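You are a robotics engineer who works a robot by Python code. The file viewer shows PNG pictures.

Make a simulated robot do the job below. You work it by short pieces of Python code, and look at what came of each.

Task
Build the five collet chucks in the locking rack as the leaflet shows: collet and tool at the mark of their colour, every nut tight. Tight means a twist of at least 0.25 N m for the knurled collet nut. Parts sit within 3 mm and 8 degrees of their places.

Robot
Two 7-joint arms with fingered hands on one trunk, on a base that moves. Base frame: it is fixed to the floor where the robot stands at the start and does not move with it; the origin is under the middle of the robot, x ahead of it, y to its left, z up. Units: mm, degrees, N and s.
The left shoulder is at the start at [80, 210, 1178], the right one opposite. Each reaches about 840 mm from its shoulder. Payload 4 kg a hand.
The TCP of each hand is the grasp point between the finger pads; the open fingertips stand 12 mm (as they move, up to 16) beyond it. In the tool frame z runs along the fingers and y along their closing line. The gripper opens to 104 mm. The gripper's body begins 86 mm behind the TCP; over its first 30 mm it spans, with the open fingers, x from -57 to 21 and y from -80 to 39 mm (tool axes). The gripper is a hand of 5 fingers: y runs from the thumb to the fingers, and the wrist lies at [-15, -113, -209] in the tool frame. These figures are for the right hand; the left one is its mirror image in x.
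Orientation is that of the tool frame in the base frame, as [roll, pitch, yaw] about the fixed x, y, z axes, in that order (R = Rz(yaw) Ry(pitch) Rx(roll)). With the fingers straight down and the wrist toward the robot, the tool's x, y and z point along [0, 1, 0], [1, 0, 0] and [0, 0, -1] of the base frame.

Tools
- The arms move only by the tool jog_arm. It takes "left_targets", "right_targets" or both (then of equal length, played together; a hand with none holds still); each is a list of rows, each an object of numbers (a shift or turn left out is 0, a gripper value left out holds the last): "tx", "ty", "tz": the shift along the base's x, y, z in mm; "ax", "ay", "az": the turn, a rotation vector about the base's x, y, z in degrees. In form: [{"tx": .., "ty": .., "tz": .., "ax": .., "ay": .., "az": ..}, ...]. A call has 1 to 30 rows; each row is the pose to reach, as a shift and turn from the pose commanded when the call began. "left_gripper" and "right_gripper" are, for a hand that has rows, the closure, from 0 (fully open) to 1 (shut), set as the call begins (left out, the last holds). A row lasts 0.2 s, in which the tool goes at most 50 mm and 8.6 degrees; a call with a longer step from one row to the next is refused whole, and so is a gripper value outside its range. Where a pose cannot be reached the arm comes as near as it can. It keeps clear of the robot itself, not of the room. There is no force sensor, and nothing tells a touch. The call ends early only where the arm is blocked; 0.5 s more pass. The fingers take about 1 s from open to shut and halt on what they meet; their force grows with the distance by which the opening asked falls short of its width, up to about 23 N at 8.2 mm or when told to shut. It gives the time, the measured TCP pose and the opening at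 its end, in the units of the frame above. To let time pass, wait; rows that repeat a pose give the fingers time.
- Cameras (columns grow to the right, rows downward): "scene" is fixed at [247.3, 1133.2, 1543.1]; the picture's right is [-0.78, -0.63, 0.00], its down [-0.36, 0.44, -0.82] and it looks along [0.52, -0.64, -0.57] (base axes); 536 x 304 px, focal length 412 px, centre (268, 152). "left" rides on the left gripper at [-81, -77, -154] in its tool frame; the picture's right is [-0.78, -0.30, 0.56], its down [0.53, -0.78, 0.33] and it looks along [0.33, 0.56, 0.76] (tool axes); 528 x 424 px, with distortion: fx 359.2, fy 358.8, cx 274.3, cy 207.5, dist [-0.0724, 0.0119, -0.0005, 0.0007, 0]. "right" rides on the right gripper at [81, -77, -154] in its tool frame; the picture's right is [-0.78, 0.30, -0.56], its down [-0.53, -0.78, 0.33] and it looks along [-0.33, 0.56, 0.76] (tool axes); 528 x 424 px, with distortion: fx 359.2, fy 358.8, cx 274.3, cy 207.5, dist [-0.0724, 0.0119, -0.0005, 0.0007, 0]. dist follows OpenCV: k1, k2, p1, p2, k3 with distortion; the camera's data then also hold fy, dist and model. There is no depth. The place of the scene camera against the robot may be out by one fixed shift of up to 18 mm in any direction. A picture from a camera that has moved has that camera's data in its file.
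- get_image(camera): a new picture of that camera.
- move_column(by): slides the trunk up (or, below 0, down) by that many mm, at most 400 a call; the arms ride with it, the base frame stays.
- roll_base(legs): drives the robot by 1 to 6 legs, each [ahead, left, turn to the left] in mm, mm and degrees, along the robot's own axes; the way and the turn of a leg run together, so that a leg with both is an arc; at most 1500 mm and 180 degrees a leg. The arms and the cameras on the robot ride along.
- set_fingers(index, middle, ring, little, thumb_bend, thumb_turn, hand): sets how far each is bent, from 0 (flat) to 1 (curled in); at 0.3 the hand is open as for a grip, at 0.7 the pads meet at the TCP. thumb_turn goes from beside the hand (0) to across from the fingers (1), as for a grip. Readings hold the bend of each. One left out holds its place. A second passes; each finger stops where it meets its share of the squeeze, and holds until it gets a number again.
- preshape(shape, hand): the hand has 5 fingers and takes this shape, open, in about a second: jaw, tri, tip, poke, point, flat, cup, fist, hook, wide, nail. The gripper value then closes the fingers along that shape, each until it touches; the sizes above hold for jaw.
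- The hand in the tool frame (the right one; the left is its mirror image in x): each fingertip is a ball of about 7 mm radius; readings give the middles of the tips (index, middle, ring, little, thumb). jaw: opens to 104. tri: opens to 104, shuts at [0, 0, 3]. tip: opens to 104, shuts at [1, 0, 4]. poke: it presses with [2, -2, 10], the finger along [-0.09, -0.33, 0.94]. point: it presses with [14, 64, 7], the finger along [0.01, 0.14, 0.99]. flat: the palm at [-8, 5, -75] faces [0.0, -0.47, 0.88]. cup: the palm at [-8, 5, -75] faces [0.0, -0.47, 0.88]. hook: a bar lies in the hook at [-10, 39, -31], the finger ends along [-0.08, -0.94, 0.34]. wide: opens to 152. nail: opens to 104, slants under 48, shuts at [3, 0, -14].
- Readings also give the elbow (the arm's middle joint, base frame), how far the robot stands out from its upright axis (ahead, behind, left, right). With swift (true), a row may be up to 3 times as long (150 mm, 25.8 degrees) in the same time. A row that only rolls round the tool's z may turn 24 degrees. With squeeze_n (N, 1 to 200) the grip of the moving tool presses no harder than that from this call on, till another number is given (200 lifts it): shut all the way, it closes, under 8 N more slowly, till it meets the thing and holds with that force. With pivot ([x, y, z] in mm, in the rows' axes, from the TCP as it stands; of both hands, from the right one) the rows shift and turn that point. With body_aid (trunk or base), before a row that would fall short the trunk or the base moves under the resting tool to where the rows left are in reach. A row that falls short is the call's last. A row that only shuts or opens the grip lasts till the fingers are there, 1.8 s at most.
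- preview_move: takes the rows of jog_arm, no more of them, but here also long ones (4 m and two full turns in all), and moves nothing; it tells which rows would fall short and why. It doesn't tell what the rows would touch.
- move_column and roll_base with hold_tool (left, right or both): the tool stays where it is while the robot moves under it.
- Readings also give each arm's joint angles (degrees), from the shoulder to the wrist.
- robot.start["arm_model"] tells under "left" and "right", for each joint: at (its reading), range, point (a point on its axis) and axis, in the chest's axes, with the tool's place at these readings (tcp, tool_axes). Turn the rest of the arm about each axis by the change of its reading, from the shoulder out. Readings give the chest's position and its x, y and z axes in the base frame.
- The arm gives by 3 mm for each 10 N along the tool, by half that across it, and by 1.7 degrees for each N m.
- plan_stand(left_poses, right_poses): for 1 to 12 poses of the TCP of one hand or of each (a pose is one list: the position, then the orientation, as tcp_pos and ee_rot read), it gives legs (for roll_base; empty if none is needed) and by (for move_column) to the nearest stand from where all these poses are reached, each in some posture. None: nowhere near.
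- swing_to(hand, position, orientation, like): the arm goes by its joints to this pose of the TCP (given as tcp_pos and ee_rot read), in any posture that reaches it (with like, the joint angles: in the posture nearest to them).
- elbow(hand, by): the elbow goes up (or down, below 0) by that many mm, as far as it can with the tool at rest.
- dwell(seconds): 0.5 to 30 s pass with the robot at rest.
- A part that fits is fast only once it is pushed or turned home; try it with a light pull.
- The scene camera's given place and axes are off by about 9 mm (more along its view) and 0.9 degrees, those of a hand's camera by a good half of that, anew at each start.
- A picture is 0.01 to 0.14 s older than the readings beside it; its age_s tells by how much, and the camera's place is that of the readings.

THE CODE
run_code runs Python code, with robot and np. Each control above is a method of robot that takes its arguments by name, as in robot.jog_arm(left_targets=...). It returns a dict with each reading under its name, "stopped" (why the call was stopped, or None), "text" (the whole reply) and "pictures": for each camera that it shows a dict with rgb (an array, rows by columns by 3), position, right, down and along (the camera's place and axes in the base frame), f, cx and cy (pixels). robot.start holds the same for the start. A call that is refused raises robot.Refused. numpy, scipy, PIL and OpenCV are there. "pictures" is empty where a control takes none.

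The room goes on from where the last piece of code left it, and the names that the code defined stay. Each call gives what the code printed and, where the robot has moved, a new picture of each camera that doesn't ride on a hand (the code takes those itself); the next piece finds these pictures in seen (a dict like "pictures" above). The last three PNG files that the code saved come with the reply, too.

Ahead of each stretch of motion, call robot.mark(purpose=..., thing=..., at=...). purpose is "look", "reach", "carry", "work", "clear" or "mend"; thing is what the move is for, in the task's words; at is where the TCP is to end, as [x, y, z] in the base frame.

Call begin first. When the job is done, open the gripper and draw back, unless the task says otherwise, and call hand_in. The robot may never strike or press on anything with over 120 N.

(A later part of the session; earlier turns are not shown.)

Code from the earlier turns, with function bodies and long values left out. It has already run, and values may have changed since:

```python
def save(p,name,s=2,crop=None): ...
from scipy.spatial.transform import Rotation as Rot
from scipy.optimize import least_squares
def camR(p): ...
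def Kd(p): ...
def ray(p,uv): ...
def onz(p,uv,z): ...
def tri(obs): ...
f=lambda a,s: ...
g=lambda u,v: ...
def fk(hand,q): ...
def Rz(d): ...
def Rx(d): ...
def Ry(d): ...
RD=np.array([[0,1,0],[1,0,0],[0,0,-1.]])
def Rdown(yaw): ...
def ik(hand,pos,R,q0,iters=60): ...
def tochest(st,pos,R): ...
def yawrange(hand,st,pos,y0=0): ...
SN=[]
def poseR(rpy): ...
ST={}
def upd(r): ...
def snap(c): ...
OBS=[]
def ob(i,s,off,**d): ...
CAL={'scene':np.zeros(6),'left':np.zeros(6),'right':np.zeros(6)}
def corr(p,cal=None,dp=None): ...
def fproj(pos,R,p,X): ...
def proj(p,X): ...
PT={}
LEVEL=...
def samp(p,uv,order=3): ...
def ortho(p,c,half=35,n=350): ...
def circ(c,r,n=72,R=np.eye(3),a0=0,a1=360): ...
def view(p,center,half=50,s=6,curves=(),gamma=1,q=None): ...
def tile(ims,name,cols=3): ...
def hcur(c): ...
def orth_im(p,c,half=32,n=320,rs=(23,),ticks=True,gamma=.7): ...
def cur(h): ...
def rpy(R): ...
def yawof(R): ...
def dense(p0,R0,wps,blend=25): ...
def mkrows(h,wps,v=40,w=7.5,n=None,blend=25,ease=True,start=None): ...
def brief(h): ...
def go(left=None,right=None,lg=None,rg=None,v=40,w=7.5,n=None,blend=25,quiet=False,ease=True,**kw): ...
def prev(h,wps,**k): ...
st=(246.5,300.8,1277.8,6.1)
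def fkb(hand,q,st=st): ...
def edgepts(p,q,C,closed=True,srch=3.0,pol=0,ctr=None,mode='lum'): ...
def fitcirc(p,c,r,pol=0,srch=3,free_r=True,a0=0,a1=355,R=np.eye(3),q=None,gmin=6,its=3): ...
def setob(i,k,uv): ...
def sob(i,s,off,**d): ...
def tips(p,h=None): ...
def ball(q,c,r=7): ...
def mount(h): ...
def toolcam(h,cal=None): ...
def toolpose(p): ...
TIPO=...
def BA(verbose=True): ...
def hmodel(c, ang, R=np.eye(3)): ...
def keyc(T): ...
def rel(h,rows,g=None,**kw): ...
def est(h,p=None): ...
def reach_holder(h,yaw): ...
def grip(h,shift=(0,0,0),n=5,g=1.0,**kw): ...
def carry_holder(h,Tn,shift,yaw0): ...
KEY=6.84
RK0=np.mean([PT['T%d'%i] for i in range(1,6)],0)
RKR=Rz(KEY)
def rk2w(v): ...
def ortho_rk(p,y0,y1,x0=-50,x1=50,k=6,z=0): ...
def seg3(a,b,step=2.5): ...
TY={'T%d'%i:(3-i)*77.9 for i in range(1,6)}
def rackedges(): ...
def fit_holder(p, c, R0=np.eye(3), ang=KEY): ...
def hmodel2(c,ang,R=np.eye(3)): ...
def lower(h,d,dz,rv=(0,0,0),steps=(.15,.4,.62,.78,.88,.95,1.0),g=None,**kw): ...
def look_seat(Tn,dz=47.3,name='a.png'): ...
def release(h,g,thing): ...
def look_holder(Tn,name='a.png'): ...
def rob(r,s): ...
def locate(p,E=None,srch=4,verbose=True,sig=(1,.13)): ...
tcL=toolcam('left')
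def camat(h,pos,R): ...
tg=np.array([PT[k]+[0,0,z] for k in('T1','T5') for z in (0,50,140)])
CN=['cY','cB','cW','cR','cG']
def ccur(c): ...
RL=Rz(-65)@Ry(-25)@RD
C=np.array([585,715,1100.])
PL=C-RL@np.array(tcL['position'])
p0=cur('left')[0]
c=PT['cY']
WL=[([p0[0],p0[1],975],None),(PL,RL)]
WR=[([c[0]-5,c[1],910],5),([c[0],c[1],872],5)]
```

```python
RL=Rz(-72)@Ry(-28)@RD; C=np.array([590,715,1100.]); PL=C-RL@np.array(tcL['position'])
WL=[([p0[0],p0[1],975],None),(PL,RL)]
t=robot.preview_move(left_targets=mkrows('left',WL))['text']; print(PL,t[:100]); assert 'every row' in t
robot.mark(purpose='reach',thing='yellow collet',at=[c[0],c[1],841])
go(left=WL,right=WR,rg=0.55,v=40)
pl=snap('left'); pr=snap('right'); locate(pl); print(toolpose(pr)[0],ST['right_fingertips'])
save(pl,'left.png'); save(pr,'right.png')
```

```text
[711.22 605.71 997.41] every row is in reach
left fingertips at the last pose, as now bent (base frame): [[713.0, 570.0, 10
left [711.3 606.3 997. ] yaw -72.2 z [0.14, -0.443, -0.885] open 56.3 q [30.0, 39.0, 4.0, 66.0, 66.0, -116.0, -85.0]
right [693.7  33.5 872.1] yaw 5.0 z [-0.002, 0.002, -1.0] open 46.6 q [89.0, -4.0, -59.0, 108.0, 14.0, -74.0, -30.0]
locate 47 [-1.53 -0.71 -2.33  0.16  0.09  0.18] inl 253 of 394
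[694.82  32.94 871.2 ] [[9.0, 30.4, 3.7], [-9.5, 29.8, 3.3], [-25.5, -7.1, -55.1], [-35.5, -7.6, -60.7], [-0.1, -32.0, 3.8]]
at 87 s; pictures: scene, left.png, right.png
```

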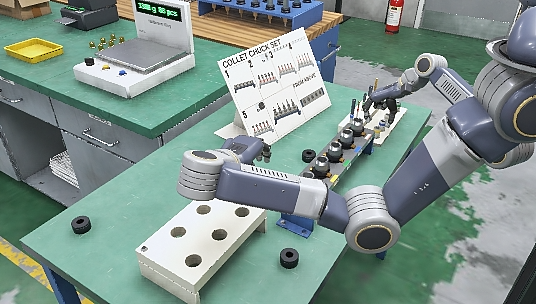

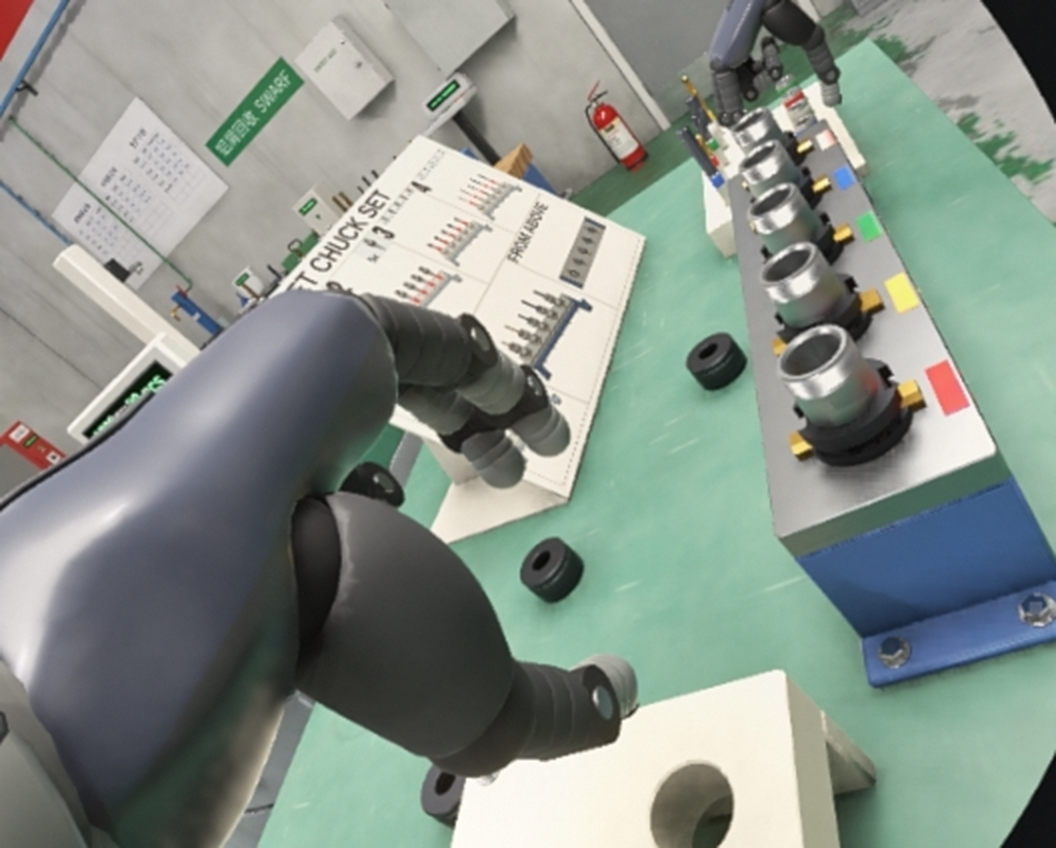

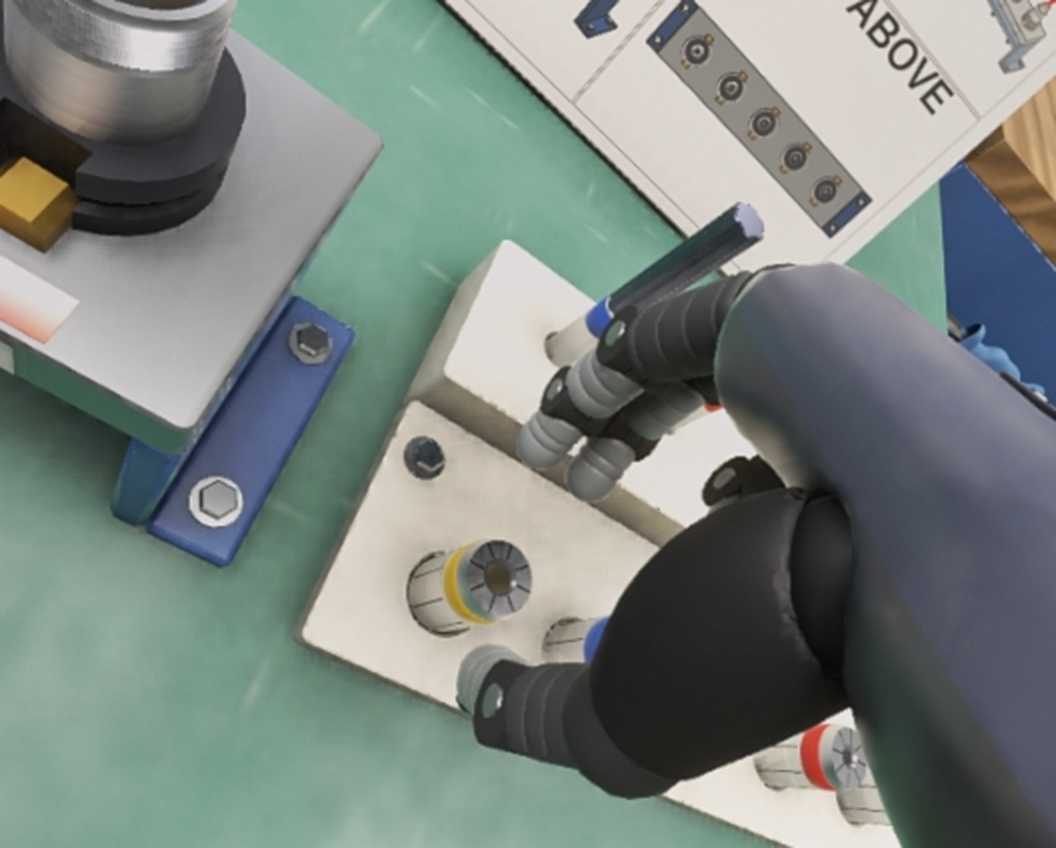

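```python
sob(47,2,(0,0),lfR=(646,238),lfL=(569,499),lfTR=(419,135),sB=(783,671),rFL=(774,533),rNL=(997,452))
sob(48,2,(0,0),rFR=(383,143),rNR=(190,431),tbFL=(505,238),uB=(750,222),cY=(500,579),cR=(850,759))
for i,ns in {47:'AE',28:'E',24:'E'}.items():
    for n in ns:
        r=fitcirc(SN[i],PT['n'+n],8.3,pol=1,srch=3); print(i,n,r['c']-PT['n'+n],round(r['r'],2),r['inl'])
        if r['inl']>.6: setob(i,'n'+n,r['uv'])
# rack model with free sizes: kinds of edge
RKP=dict(hw=44.2,hl=198.8,mi=-32.5,mw=16,sp=77.9,pr=16.8)
def rackedges_rk(empty=()):
    E=[]
    def add(pts,kind,sgn,idx=0): E.append((pts,kind,np.array(sgn,float),idx))
    P_=RKP
    for s in (1,-1):
        add(seg3([s*P_['hw'],-215,0],[s*P_['hw'],215,0],5),'hw',[s,0,0]); add(seg3([-44,s*P_['hl'],0],[44,s*P_['hl'],0],4),'hl',[0,s,0])
    for i in range(1,6):
        y=(3-i)*P_['sp']
        add(seg3([P_['mi'],y-16,0],[P_['mi'],y+16,0],3),'mi',[1,0,0],3-i)
        for s in(1,-1): add(seg3([-42.5,y+s*P_['mw'],0],[-32.5,y+s*P_['mw'],0],1.8),'mw',[0,s,0],3-i)
    return E
def rackedges(): return [rk2w(e[0]) for e in rackedges_rk()]
EO={}
def collect(i):
    p=SN[i]; locate(p,verbose=False); q=corr(p); pos=np.array(q['position']);R=camR(q); L_=[]
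    keys=['hw','hl','mi','mw','sp']
    for pts,kind,sg,idx in rackedges_rk():
        w=rk2w(pts); Xc=(w-pos)@R; m=(Xc[:,2]>50)&(np.abs(Xc[:,0])<.85*Xc[:,2])&(np.abs(Xc[:,1])<.7*Xc[:,2])
        if m.sum()<3: continue
        e,nrm,g=edgepts(p,q,w[m],srch=1.5); r=((proj(q,w[m])-e)*nrm).sum(1); ok=(g>10)&(np.abs(r)<.9)
        if ok.sum()<3: continue
        for a,b,c_ in zip(pts[m][ok],e[ok],nrm[ok]):
            B=np.zeros((3,5)); B[:,keys.index(kind)]=sg; B[1,4]+=idx
            L_.append((a-B@np.array([RKP[k] for k in keys]),B,b,c_))
    EO[i]=[np.array([l[k] for l in L_]) for k in range(4)]; return len(L_)
print([(i,collect(i)) for i in (1,2,3,4,8,13,20,24,28,31,34,36,39,41,44,46,47,48)])
def BA2(verbose=True):
    global RK0,RKR,KEY
    keys=['hw','hl','mi','mw','sp']
    O=[o for o in OBS if not o[1].startswith('T')]
    names=sorted({k for i,k,uv in O if sum(1 for o in O if o[1]==k)>1})
    ids=sorted({i for i,k,uv in O if k in names}|set(EO))
    for k in names:
        if k not in PT: PT[k]=tri([(corr(SN[i]),uv) for i,kk,uv in O if kk==k])[0]
    by={i:[(names.index(k),uv) for ii,k,uv in O if ii==i and k in names] for i in ids}
    n0=27
    x0=np.r_[CAL['scene'],CAL['left'],CAL['right'],RK0,KEY,[RKP[k] for k in keys],np.concatenate([SN[i].get('dp',np.zeros(6)) for i in ids]),np.concatenate([PT[k] for k in names])]
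    def res(x,det=False):
        cal={'scene':x[:6],'left':x[6:12],'right':x[12:18]}; X=x[n0+6*len(ids):].reshape(-1,3); out=[];D={}; Rk=Rz(x[21])
        for n,i in enumerate(ids):
            dp=x[n0+6*n:n0+6+6*n]; q=corr(SN[i],cal,dp); pos=np.array(q['position']);R=camR(q)
            if by[i]:
                e=fproj(pos,R,q,X[[a for a,_ in by[i]]])-np.array([u for _,u in by[i]]); out.append(rob(e.ravel(),.7)*2); D[i]=e
            if i in EO:
                a,B,e,nr=EO[i]; r=((fproj(pos,R,q,(a+B@x[22:27])@Rk.T+x[18:21])-e)*nr).sum(1); out.append(rob(r,.4)*.6); D['e',i]=r
            out.append(dp/np.array([.7,.7,.7,.1,.1,.1])*(100 if SN[i]['cam']=='scene' else 1))
        out+= [x[:6]/np.array([12,12,12,.7,.7,.7]),x[6:12]/np.array([3,3,6,.4,.4,.4]),x[12:18]/np.array([3,3,6,.4,.4,.4])]
        tc={h:toolcam(h,cal) for h in('left','right')}
        D['tip']=np.array([proj(tc[h],X_)[0]-uv for h,X_,uv,s in TIPO]); out.append((D['tip']/np.array([[t[3]] for t in TIPO])).ravel())
        for g in LEVEL:
            z=np.array([X[names.index(k),2] for k in g if k in names]); out.append((z-z.mean())/0.2)
        for k,sx,sy in(('rFL',1,1),('rFR',1,-1),('rNL',-1,1),('rNR',-1,-1)):
            out.append((X[names.index(k)]-x[18:21]-Rk@np.array([sx*x[22],sy*x[23],0]))/.4)
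        return D if det else np.concatenate(out)
    s=least_squares(res,x0+1e-5,x_scale='jac',max_nfev=15); x=s.x
    CAL.update(scene=x[:6],left=x[6:12],right=x[12:18]); RK0=x[18:21];KEY=x[21];RKR=Rz(KEY);RKP.update(dict(zip(keys,x[22:27])))
    for k,v in zip(names,x[n0+6*len(ids):].reshape(-1,3)): PT[k]=v
    for i in range(1,6): PT['T%d'%i]=rk2w([0,(3-i)*RKP['sp'],0])[0]
    D=res(x,True); sd=np.sqrt(np.diag(np.linalg.inv(s.jac.T@s.jac)))
    for n,i in enumerate(ids):
        SN[i]['dp']=x[n0+6*n:n0+6+6*n]
        if verbose: print(i,SN[i]['cam'],SN[i]['dp'],np.std(D.get(('e',i),0)).round(2),[(names[a],e.round(1).tolist()) for (a,_),e in zip(by[i],D.get(i,[])) if np.abs(e).max()>1])
    print(CAL,'sd',sd[:18],'tip',D['tip'].ravel(),RK0,KEY,RKP)
import time; t0=time.time(); BA2(); print(time.time()-t0)
for k in CN+['bB','bY','uB','nA','nE','lfR']: print(k,PT[k])
```

```text
47 A [-2.66  0.18  0.  ] 7.88 1.0
47 E [-1.07  2.14  0.  ] 7.91 0.97
28 E [-0.05  0.1   0.  ] 8.73 1.0
24 E [ 1.08 -1.61  0.  ] 8.79 1.0
[(1, 219), (2, 68), (3, 247), (4, 73), (8, 70), (13, 110), (20, 83), (24, 191), (28, 148), (31, 114), (34, 169), (36, 104), (39, 164), (41, 144), (44, 109), (46, 120), (47, 261), (48, 13)]
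0 scene [ 0.  0. -0. -0.  0.  0.] 0.0 [('rFR', [-1.1, -0.2]), ('oT', [-1.1, -1.4])]
1 left [ 0.46 -0.37  0.41 -0.04 -0.08  0.01] 0.31 []
2 right [ 0.14 -0.69 -0.19  0.01  0.05  0.01] 0.26 [('lfR', [-0.1, 1.0])]
3 left [ 0.12  0.11  0.35  0.02 -0.01 -0.04] 0.29 []
4 right [-0.07 -0.11  0.26 -0.03  0.01  0.  ] 0.27 []
6 left [ 0.07  0.27  0.13  0.02 -0.02 -0.06] 0.0 []
7 right [ 0.61 -0.48  0.06 -0.08 -0.07 -0.01] 0.0 []
8 right [-0.05 -0.49  0.73  0.   -0.04 -0.11] 0.24 [('rFR', [1.1, 0.3])]
9 left [ 0.09 -0.38  0.37 -0.03 -0.04 -0.04] 0.0 []
13 left [-0.15  0.09  0.48  0.02 -0.06 -0.08] 0.22 [('uB', [0.1, 1.1])]
14 right [-0.04 -0.49 -0.52 -0.04  0.1  -0.06] 0.0 []
20 left [ 0.21  0.13 -0.12  0.01  0.01 -0.02] 0.24 []
24 left [-0.35  0.66 -0.05  0.03  0.    0.01] 0.2 []
28 left [ 0.02  0.63 -0.65  0.01  0.05  0.01] 0.27 []
31 left [ 0.19  0.61 -0.87 -0.01  0.04  0.08] 0.27 []
34 left [-0.32 -0.77  0.25 -0.06 -0.    0.01] 0.26 []
36 left [ 0.06  0.33  0.63  0.01 -0.05  0.03] 0.27 []
39 left [-0.7  -0.07 -0.34  0.04  0.12 -0.04] 0.25 []
41 left [-0.23  0.35  0.64  0.08  0.04  0.02] 0.22 []
44 left [ 0.61 -0.61 -0.75 -0.07 -0.05 -0.01] 0.25 []
46 left [ 0.68 -0.1   0.28 -0.01 -0.04  0.02] 0.22 []
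47 left [-0.73  0.02 -0.67  0.05 -0.02  0.09] 0.38 [('sB', [-1.1, -0.2]), ('rFL', [1.0, 3.1])]
48 right [-0.65  1.35 -0.42  0.07 -0.01  0.09] 0.38 []
{'scene': array([-7.55,  0.36,  4.15, -0.41,  0.2 , -0.63]), 'left': array([-2.03, -2.39, -3.12, -0.07,  0.08,  0.33]), 'right': array([ 2.  , -1.69, 10.85, -0.42,  0.18, -0.02])} sd [1.9  1.97 1.88 0.1  0.09 0.09 0.47 0.42 0.62 0.06 0.05 0.05 0.55 0.53 0.78 0.09 0.09 0.08] tip [-0.55  0.33  0.81 -0.23  0.13 -0.16 -0.17 -0.18 -0.47 -1.27 -0.05 -0.54] [686.97 317.65 884.98] 6.702616299133864 {'hw': np.float64(44.418508920947154), 'hl': np.float64(199.34380535088033), 'mi': np.float64(-32.95527167772439), 'mw': np.float64(15.992407659894567), 'sp': np.float64(78.03380362581511), 'pr': 16.8}
50.35587406158447
cY [695.13  30.65 845.14]
cB [701.73 -20.02 845.16]
cW [708.19 -72.2  845.18]
cR [ 713.16 -124.14  845.23]
cG [ 719.1  -175.43  845.18]
bB [786.    40.88 832.04]
bY [ 810.25 -166.35  832.07]
uB [784.4   41.21 920.69]
nA [923.27 427.06 822.9 ]
nE [800.49 261.49 822.8 ]
lfR [928.09 -72.29 803.86]
at 87 s; pictures: none, as the robot has not moved
```

```python
tp,tR=toolpose(SN[48]); print(tp,cur('right')[0])
c=PT['cY']; t=c+[0,0,-2.5]
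d=t-(tp*.7+cur('right')[0]*.3)
robot.mark(purpose='reach',thing='yellow collet',at=t.tolist())
lower('right',d,d[2],steps=(.35,.75,1))
p=snap('right'); tp,tR=toolpose(p); print(tp,t)
def ccur(c,R=np.eye(3)):
    z=R[:,2]; return [circ(c,10.7,72,R),circ(c-z*4,11.5,72,R),circ(c-z*9,11.5,72,R),circ(c-z*34,11.5,72,R)]
tcR=toolcam('right')
def tcur(p,pts): tp,tR=toolpose(p); return [tp+np.atleast_2d(x)@tR.T for x in pts]
AX=[np.array([[0,0,-20.],[0,0,60]]),np.array([[0,-20,0],[0,20,0.]]),np.array([[-20,0,0],[20,0,0.]])]
tile([view(p,c-[0,0,10],(90,70),4,ccur(c)+tcur(p,AX),.8)],'a.png')
```

```text
[694.31  34.57 870.71] [693.7  33.5 872.1]
right [696.5  29.9 842.3] yaw 5.0 z [-0.002, 0.003, -1.0] open 46.6 q [89.0, -6.0, -57.0, 103.0, 15.0, -69.0, -34.0]
[695.96  31.81 841.78] [695.13  30.65 842.64]
at 89 s; pictures: scene, a.png
```

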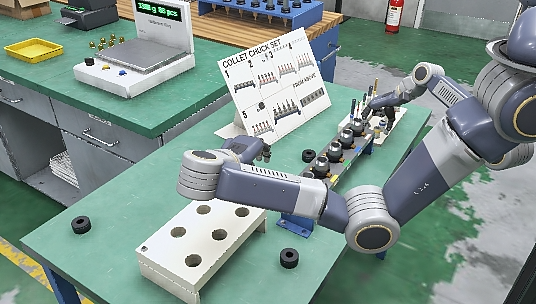

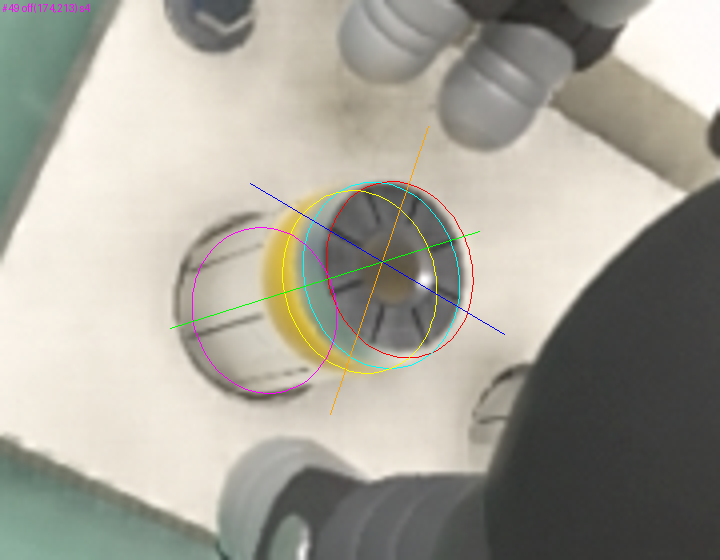

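```python
o=grip('right',(-.6,0,-1.3))
p=snap('right'); tp,tR=toolpose(p); print(tp)
tile([view(p,c-[0,0,10],(90,70),4,tcur(p,AX),.8)],'a.png')
```

```text
right [696.6  29.6 842.3] yaw 5.0 z [-0.002, 0.002, -1.0] open 13.3 q [89.0, -6.0, -57.0, 103.0, 15.0, -69.0, -34.0]
tips [[8.8, 13.8, 3.8], [-8.4, 12.3, 6.0], [-25.5, -7.1, -55.1], [-35.5, -7.6, -60.7], [-0.2, -18.8, 3.9]]
[696.05  31.53 841.76]
at 90 s; pictures: scene, a.png
```

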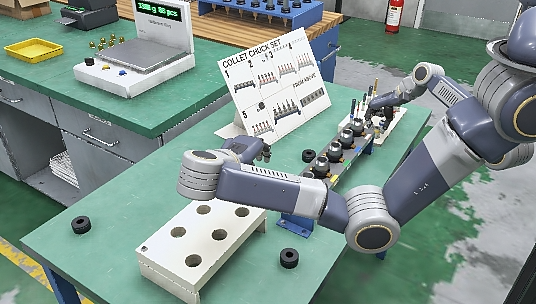

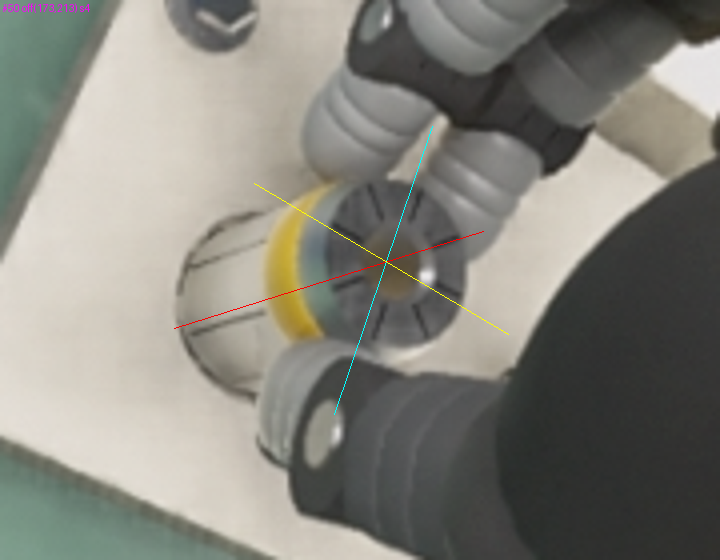

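```python
HT={k:PT[k]+[0,0,46] for k in TY}
def carry_collet(Tn,name,yaw=20,z=977):
    p0=cur('right')[0]; t=HT[Tn]+Rdown(yaw)@np.array([0,1.2,0])
    robot.mark(purpose='carry',thing=name,at=[t[0],t[1],944])
    wps=[(p0+[0,0,35],None),([p0[0],min(p0[1]+60,70),985],(yaw+yawof(cur('right')[1]))/2),([t[0],t[1]-25,990],yaw),([t[0],t[1],z],yaw)]
    go(right=wps,v=40,blend=22); print(ST['right_fingertips'],'want',t)
    pr=snap('right'); pl=snap('left'); locate(pr); locate(pl); print(toolpose(pr)[0])
    return pr,pl
pr,pl=carry_collet('T2','yellow collet')
def hcur(c): return [circ(c,14.7),circ(c,12)]
def show2(pr,pl,c,curves,name='a.png',hr=(80,70),hl=(35,35),sr=5,sl=10,g=.7):
    tile([view(pr,c,hr,sr,curves,g),view(pl,c,hl,sl,curves,g)],name)
show2(pr,pl,HT['T2']+[0,0,18],hcur(HT['T2'])+[np.array([HT['T2'],HT['T2']+[0,0,60]])])
```

```text
right [678.2 397.2 976.7] yaw 19.9 z [0.0, 0.0, -1.0] open 12.4 q [5.0, 39.0, -62.0, 102.0, 8.0, -93.0, 49.0]
[[8.7, 13.3, 2.9], [-13.0, 8.9, 3.1], [-24.8, -4.4, -66.0], [-37.0, -5.3, -70.5], [-1.5, -14.0, 1.7]] want [678.99 395.56 930.98]
locate 51 [ 0.24 -0.55 -0.36  0.03  0.03 -0.04] inl 131 of 164
locate 52 [-0.43 -0.28 -0.48  0.08  0.02  0.08] inl 217 of 292
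[680.02 397.52 975.83]
at 94 s; pictures: scene, a.png
```

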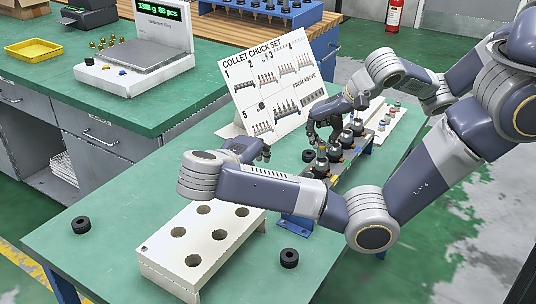

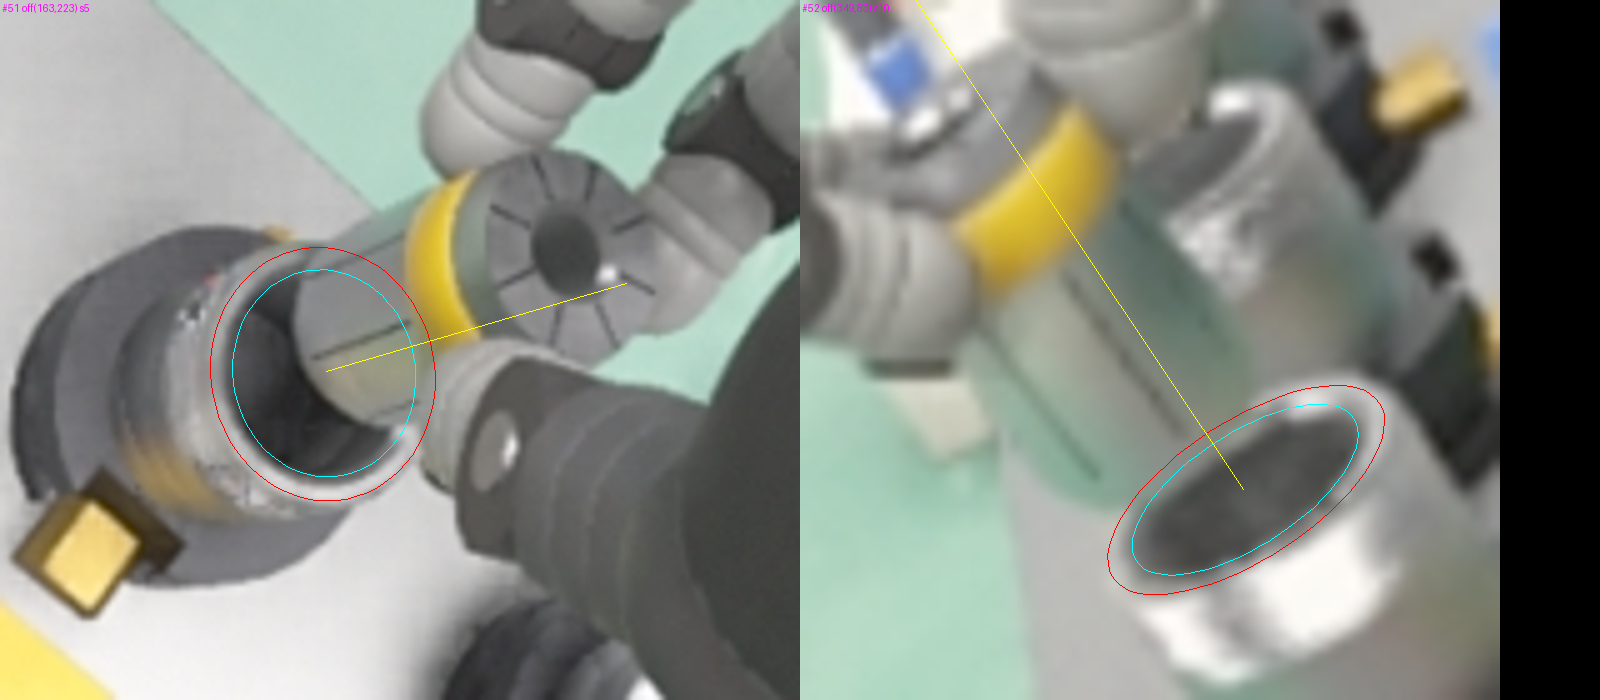

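```python
def tiltR(ax,ay): return Rot.from_rotvec(np.radians([ax,ay,0])).as_matrix()
def sil(q,c,R,d0,r0,d1,r1,n=14):
    # silhouette lines of a near-cylinder whose axis runs down from c, between depths d0 and d1
    z=R[:,2]; out=[]
    v=np.array(q['position'])-c; v=v-z*(v@z); D=np.linalg.norm(v); v/=D; s=np.cross(z,v)
    for sg in(1,-1):
        t=np.linspace(0,1,n)[:,None]; r=r0+(r1-r0)*t; k=r/D
        out.append(c-z*(d0+(d1-d0)*t)+r*(sg*s*np.sqrt(1-k*k)+v*k))
    return out
def arc(q,c,R,d,r,span=70,n=16,far=False):
    v=R.T@(np.array(q['position'])-c); az=np.degrees(np.arctan2(v[1],v[0]))+(180 if far else 0)
    return circ(c-R[:,2]*d,r,n,R,az-span,az+span)
def fitmodel(ps,fn,x0,sig,srchs=(3,2,1.2),gmin=6,verbose=True):
    x0=np.array(x0,float);x=x0.copy(); qs=[corr(p) for p in ps]
    for s in srchs:
        D=[]
        for p,q in zip(ps,qs):
            o=[edgepts(p,q,c,srch=s) for c in fn(x,q)]
            D.append([np.concatenate([a[k] for a in o]) for k in range(3)])
        def raw(x): return [((proj(q,np.concatenate(fn(x,q)))-e)*n).sum(1) for q,(e,n,g) in zip(qs,D)]
        W=np.concatenate([g>gmin for e,n,g in D])
        so=least_squares(lambda x:np.r_[W*rob(np.concatenate(raw(x)),.35 if s<2.5 else 1.),(x-x0)/np.array(sig)],x+1e-4); x=so.x
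    if verbose: print('fit',x,'inl',[(int(((np.abs(r)<.4)&(d[2]>gmin)).sum()),len(r)) for r,d in zip(raw(x),D)])
    return x
CP=dict(rt=10.3,d1=5.5,d2=11.5,rr=12,rb0=11.6,rb1=11,L=37)
def colfn(x,q):
    c=x[:3];R=tiltR(*x[3:5]); P_=CP if len(x)==5 else dict(zip(CP,x[5:]))
    return [circ(c,P_['rt'],30,R),arc(q,c,R,P_['d1'],P_['rr'],55),arc(q,c,R,P_['d2'],P_['rr'],55),arc(q,c,R,P_['L'],P_['rb1'],75)]+sil(q,c,R,16,P_['rb0'],P_['L']-2,P_['rb1'])
def showfit(ps,fn,x,c,extra=(),name='a.png',hs=((70,60,5),(35,30,10)),g=.7):
    tile([view(p,c,h[:2],h[2],list(fn(x,corr(p)))+list(extra),g) for p,h in zip(ps,hs)],name)
o=np.round(proj(corr(pl),HT['T2']+[0,0,18])[0]-35)
c0,e=tri([(corr(pr),(163+565/5,223+254/5)),(corr(pl),(o[0]+16,o[1]+10.5))]); print(c0,e)
x=fitmodel([pr,pl],colfn,np.r_[c0,0,0,list(CP.values())],[1.5]*3+[3,3]+[1,2,2,1,1,1,4],(4,2,1.2))
showfit([pr,pl],colfn,x,HT['T2']+[0,0,25])
```

```text
[679.72 398.6  981.75] [0.9, 0.9]
fit [680.94 398.3  979.97  -3.07  -2.69  11.42   1.51  10.55  14.1   11.72  11.63  38.6 ] inl [(49, 106), (32, 106)]
at 94 s; pictures: a.png
```

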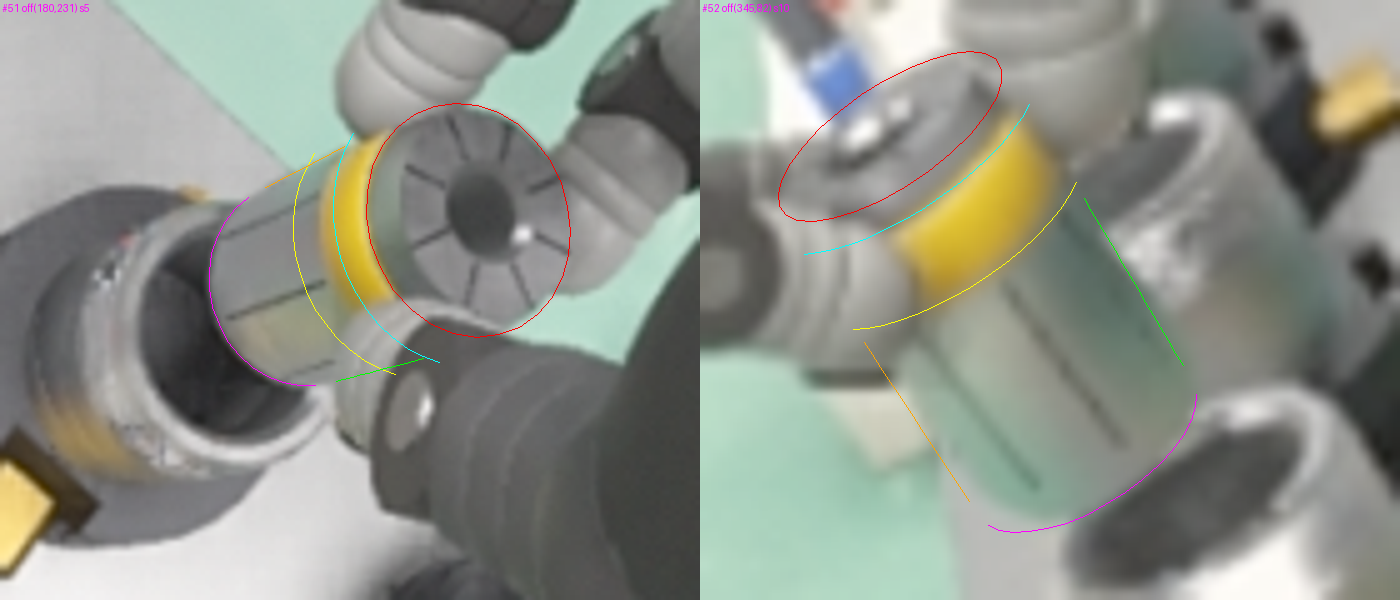

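```python
CP=dict(rt=10.2,d1=5.2,d2=11.3,rr=11.3,rb0=11,rb1=11,L=37.5)
x=fitmodel([pr,pl],colfn,np.r_[680.2,398.3,980.5,-1,-3,list(CP.values())],[1.]*3+[2,2]+[.2,.7,.7,.2,.3,.3,2],(2,1.5,1.2))
showfit([pr,pl],colfn,x,HT['T2']+[0,0,25])
```

```text
fit [681.99 397.64 980.37  -0.93   0.08  10.59   4.09  12.66  11.1   11.65  11.19  38.56] inl [(42, 106), (45, 106)]
at 94 s; pictures: a.png
```

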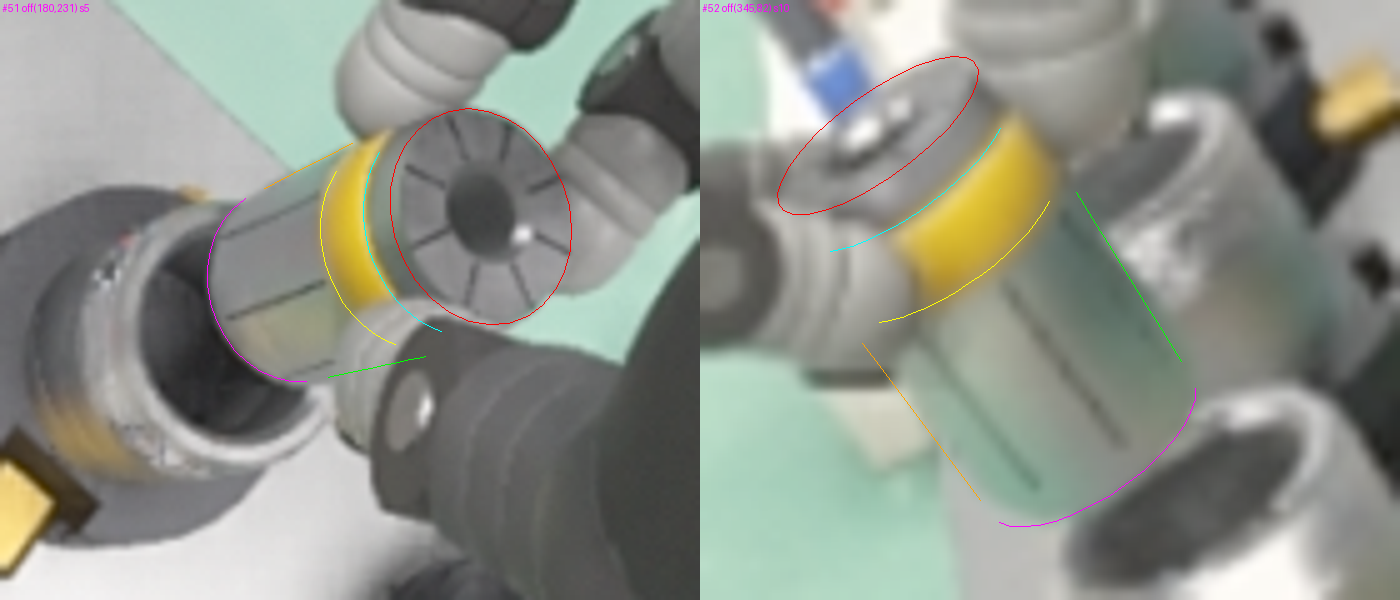

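```python
HP=dict(ri=11.8,di=1.,ro=14.8,rs=15.2,rf=22.7)
def holfn(x,q):
    c=x[:3];R=tiltR(*x[3:5]); P_=HP if len(x)==5 else dict(zip(HP,x[5:]))
    return [circ(c-R[:,2]*P_['di'],P_['ri'],40,R),arc(q,c,R,1,P_['ro'],80,far=True)]+sil(q,c,R,3,P_['rs'],26,P_['rs'])
xh=fitmodel([pr,pl],holfn,np.r_[HT['T2'],0,0,list(HP.values())],[1.]*3+[.7,.7]+[.5,.5,.5,.5,1],(2.5,1.5,1.2))
print(xh[:3]-HT['T2'])
showfit([pr,pl],holfn,xh,HT['T2']+[0,0,-5],hs=((50,43,7),(25,25,12)))
```

```text
fit [678.74 394.82 929.12   1.05   0.31  13.26   0.24  14.97  15.02  22.7 ] inl [(44, 84), (30, 84)]
[ 0.88 -0.33 -1.87]
at 94 s; pictures: a.png
```

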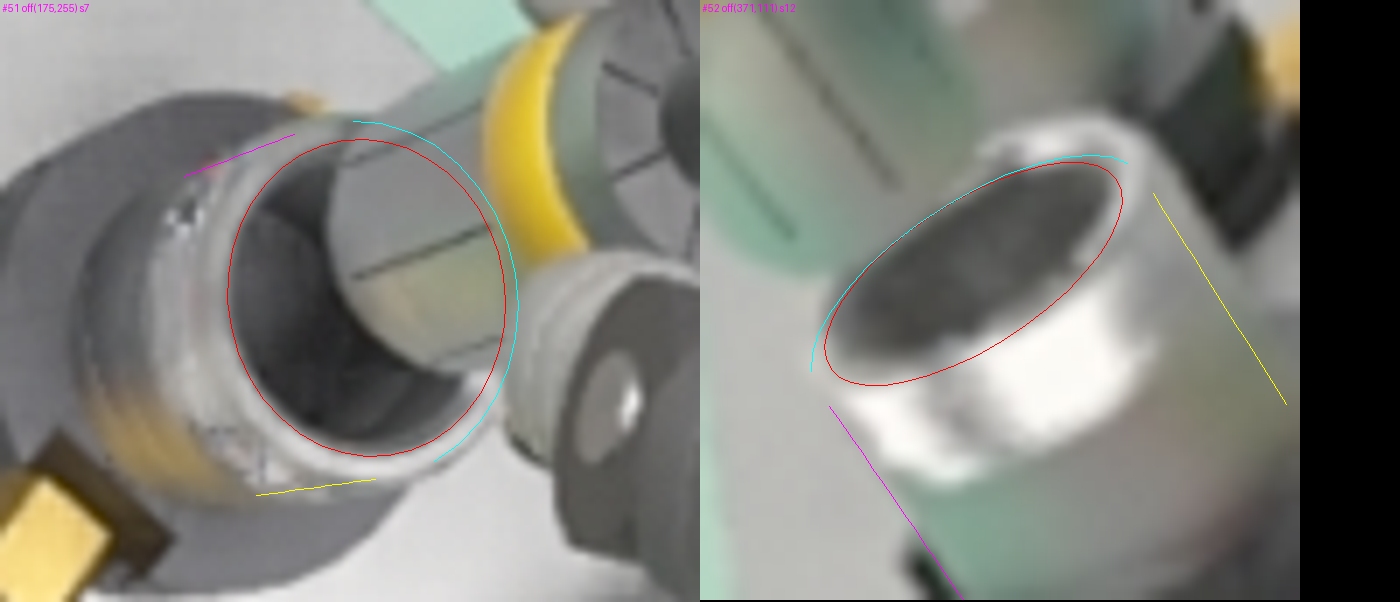

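```python
robot.mark(purpose='carry',thing='yellow collet',at=[676.4,395.6,942])
rel('right',[(-3.6,-1.9,-3),(-3.6,-1.9,-9),(-3.6,-1.9,-16),(-3.6,-1.9,-24),(-3.6,-1.9,-30),(-3.6,-1.9,-34)])
pr=snap('right'); pl=snap('left'); locate(pr); locate(pl); print(toolpose(pr)[0],ST['right_fingertips'])
CP=dict(rt=10.2,d1=4.6,d2=12.,rr=11.3,rb0=11.2,rb1=11.2,L=38.5)
c=HT['T2']+[0,0,14]
show2(pr,pl,HT['T2']+[0,0,3],hcur(HT['T2'])+[circ(c,10.2)])
```

```text
right [675.3 393.  944. ] yaw 19.9 z [0.002, 0.001, -1.0] open 0.3 q [8.0, 34.0, -66.0, 101.0, 5.0, -88.0, 49.0]
locate 53 [0.27 0.05 0.16 0.08 0.03 0.05] inl 149 of 166
locate 54 [ 0.24 -0.26 -0.21  0.03 -0.05  0.03] inl 211 of 284
[676.19 393.73 943.24] [[1.6, 6.1, 4.7], [-10.5, 2.2, 2.7], [-25.0, -6.1, -64.1], [-35.4, -6.9, -68.9], [-2.5, -2.2, 1.9]]
at 96 s; pictures: scene, a.png
```

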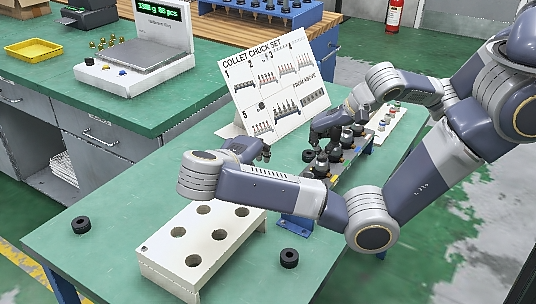

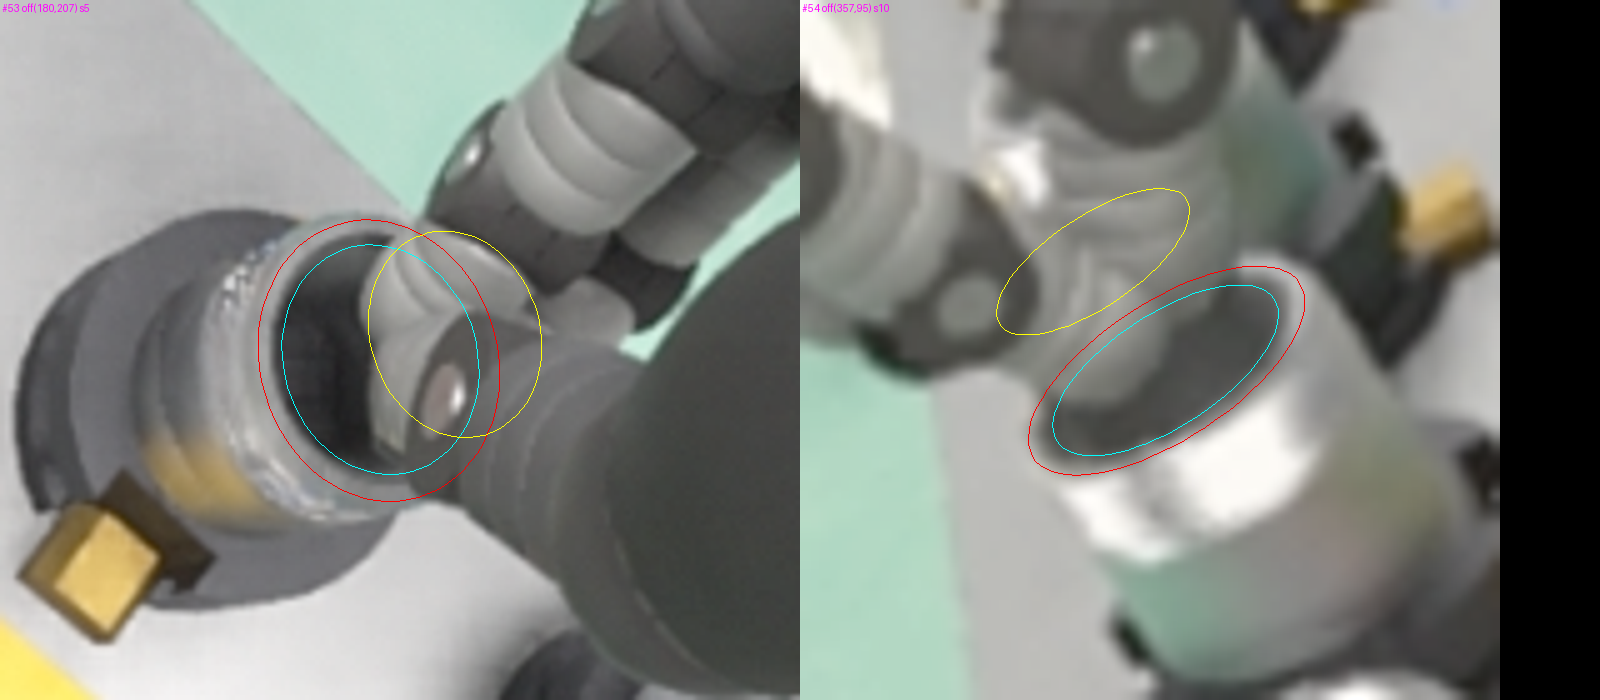

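```python
s=snap('scene'); save(s,'a.png',3); save(pr,'right.png'); save(pl,'left.png')
```

```text
at 96 s; pictures: a.png, right.png, left.png
```

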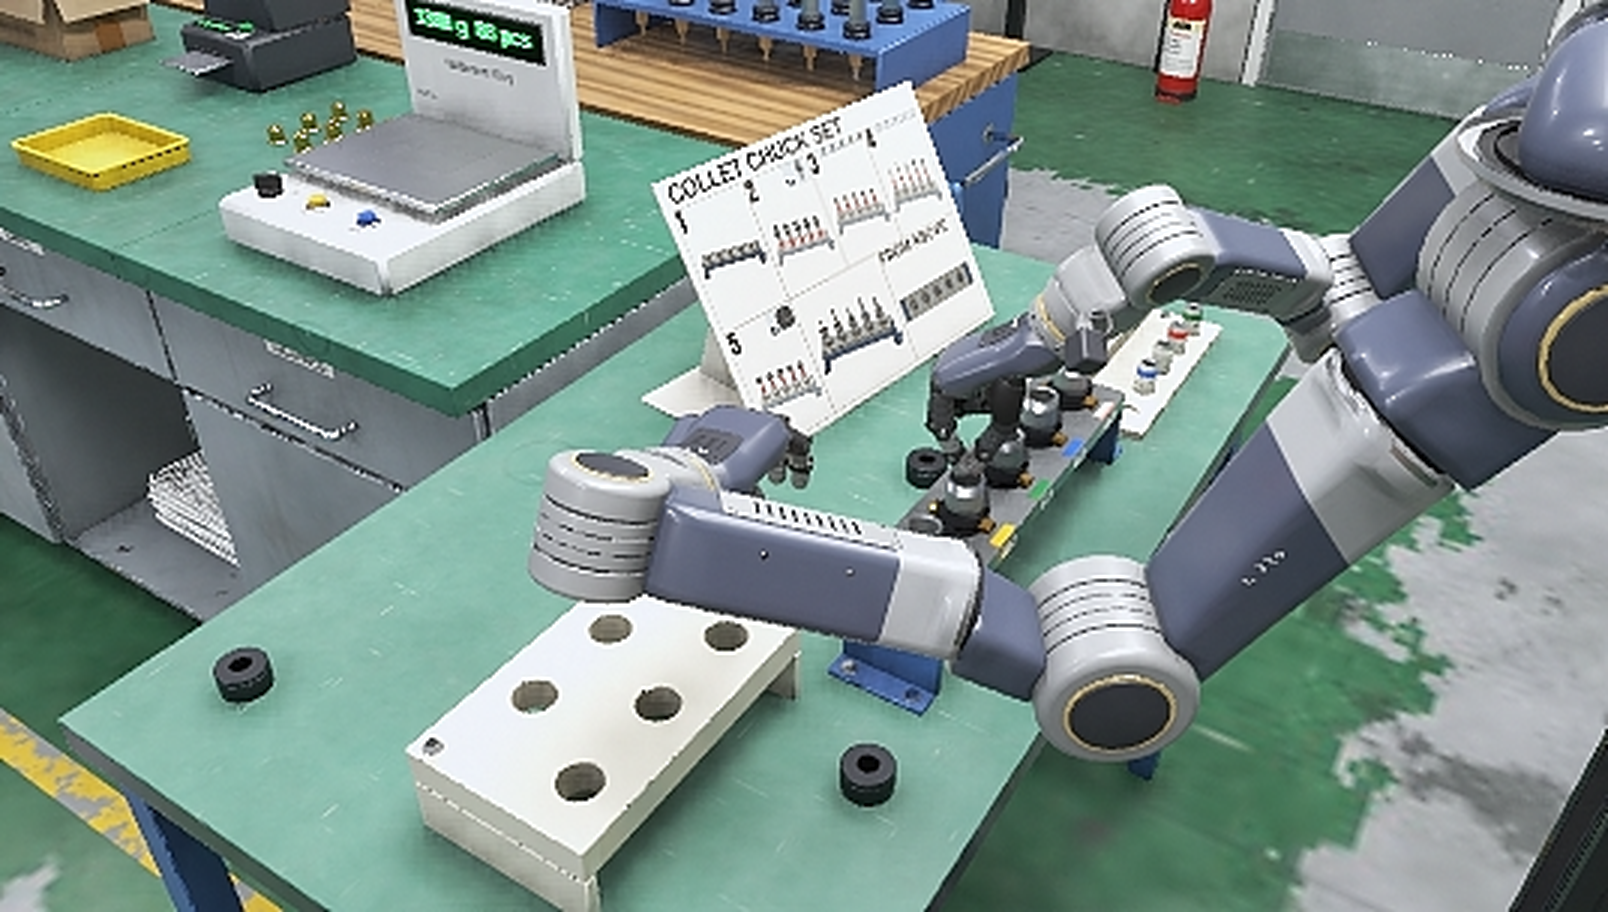

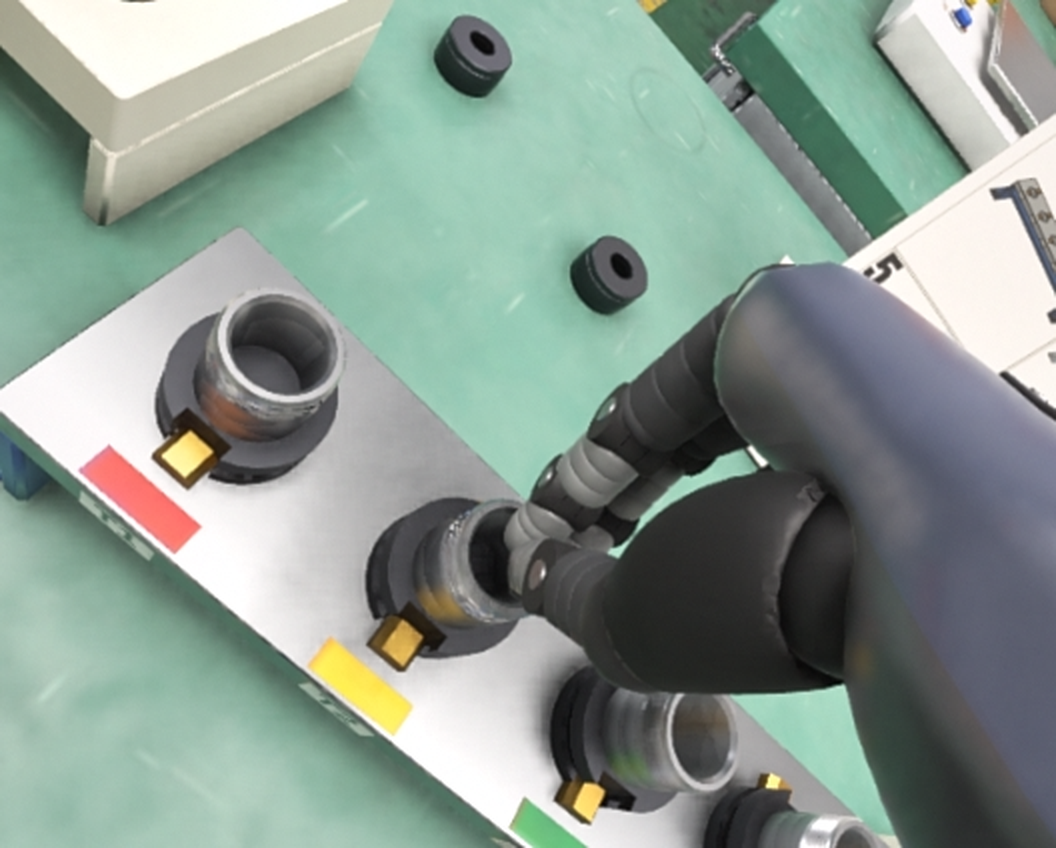

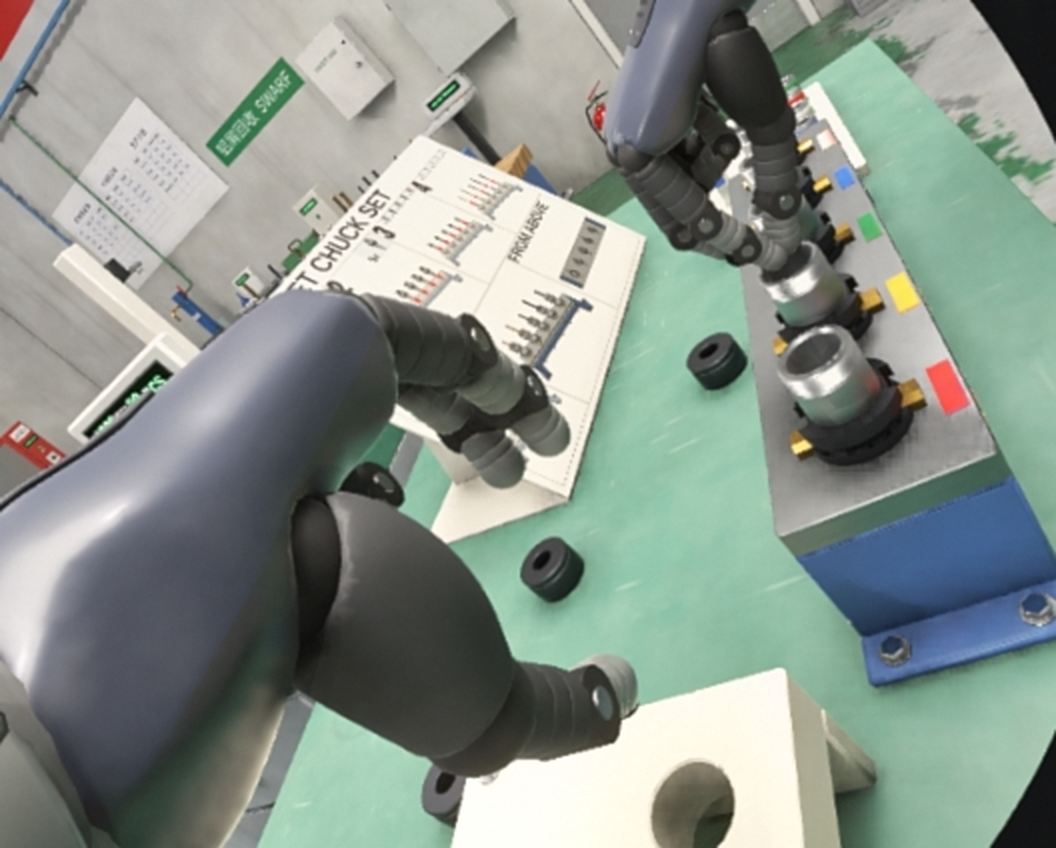

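```python
pl2=snap('left')
save(pl2,'a.png',7,(290,0,470,190)); save(s,'b.png',10,(290,100,400,190))
```

```text
at 96 s; pictures: a.png, b.png
```

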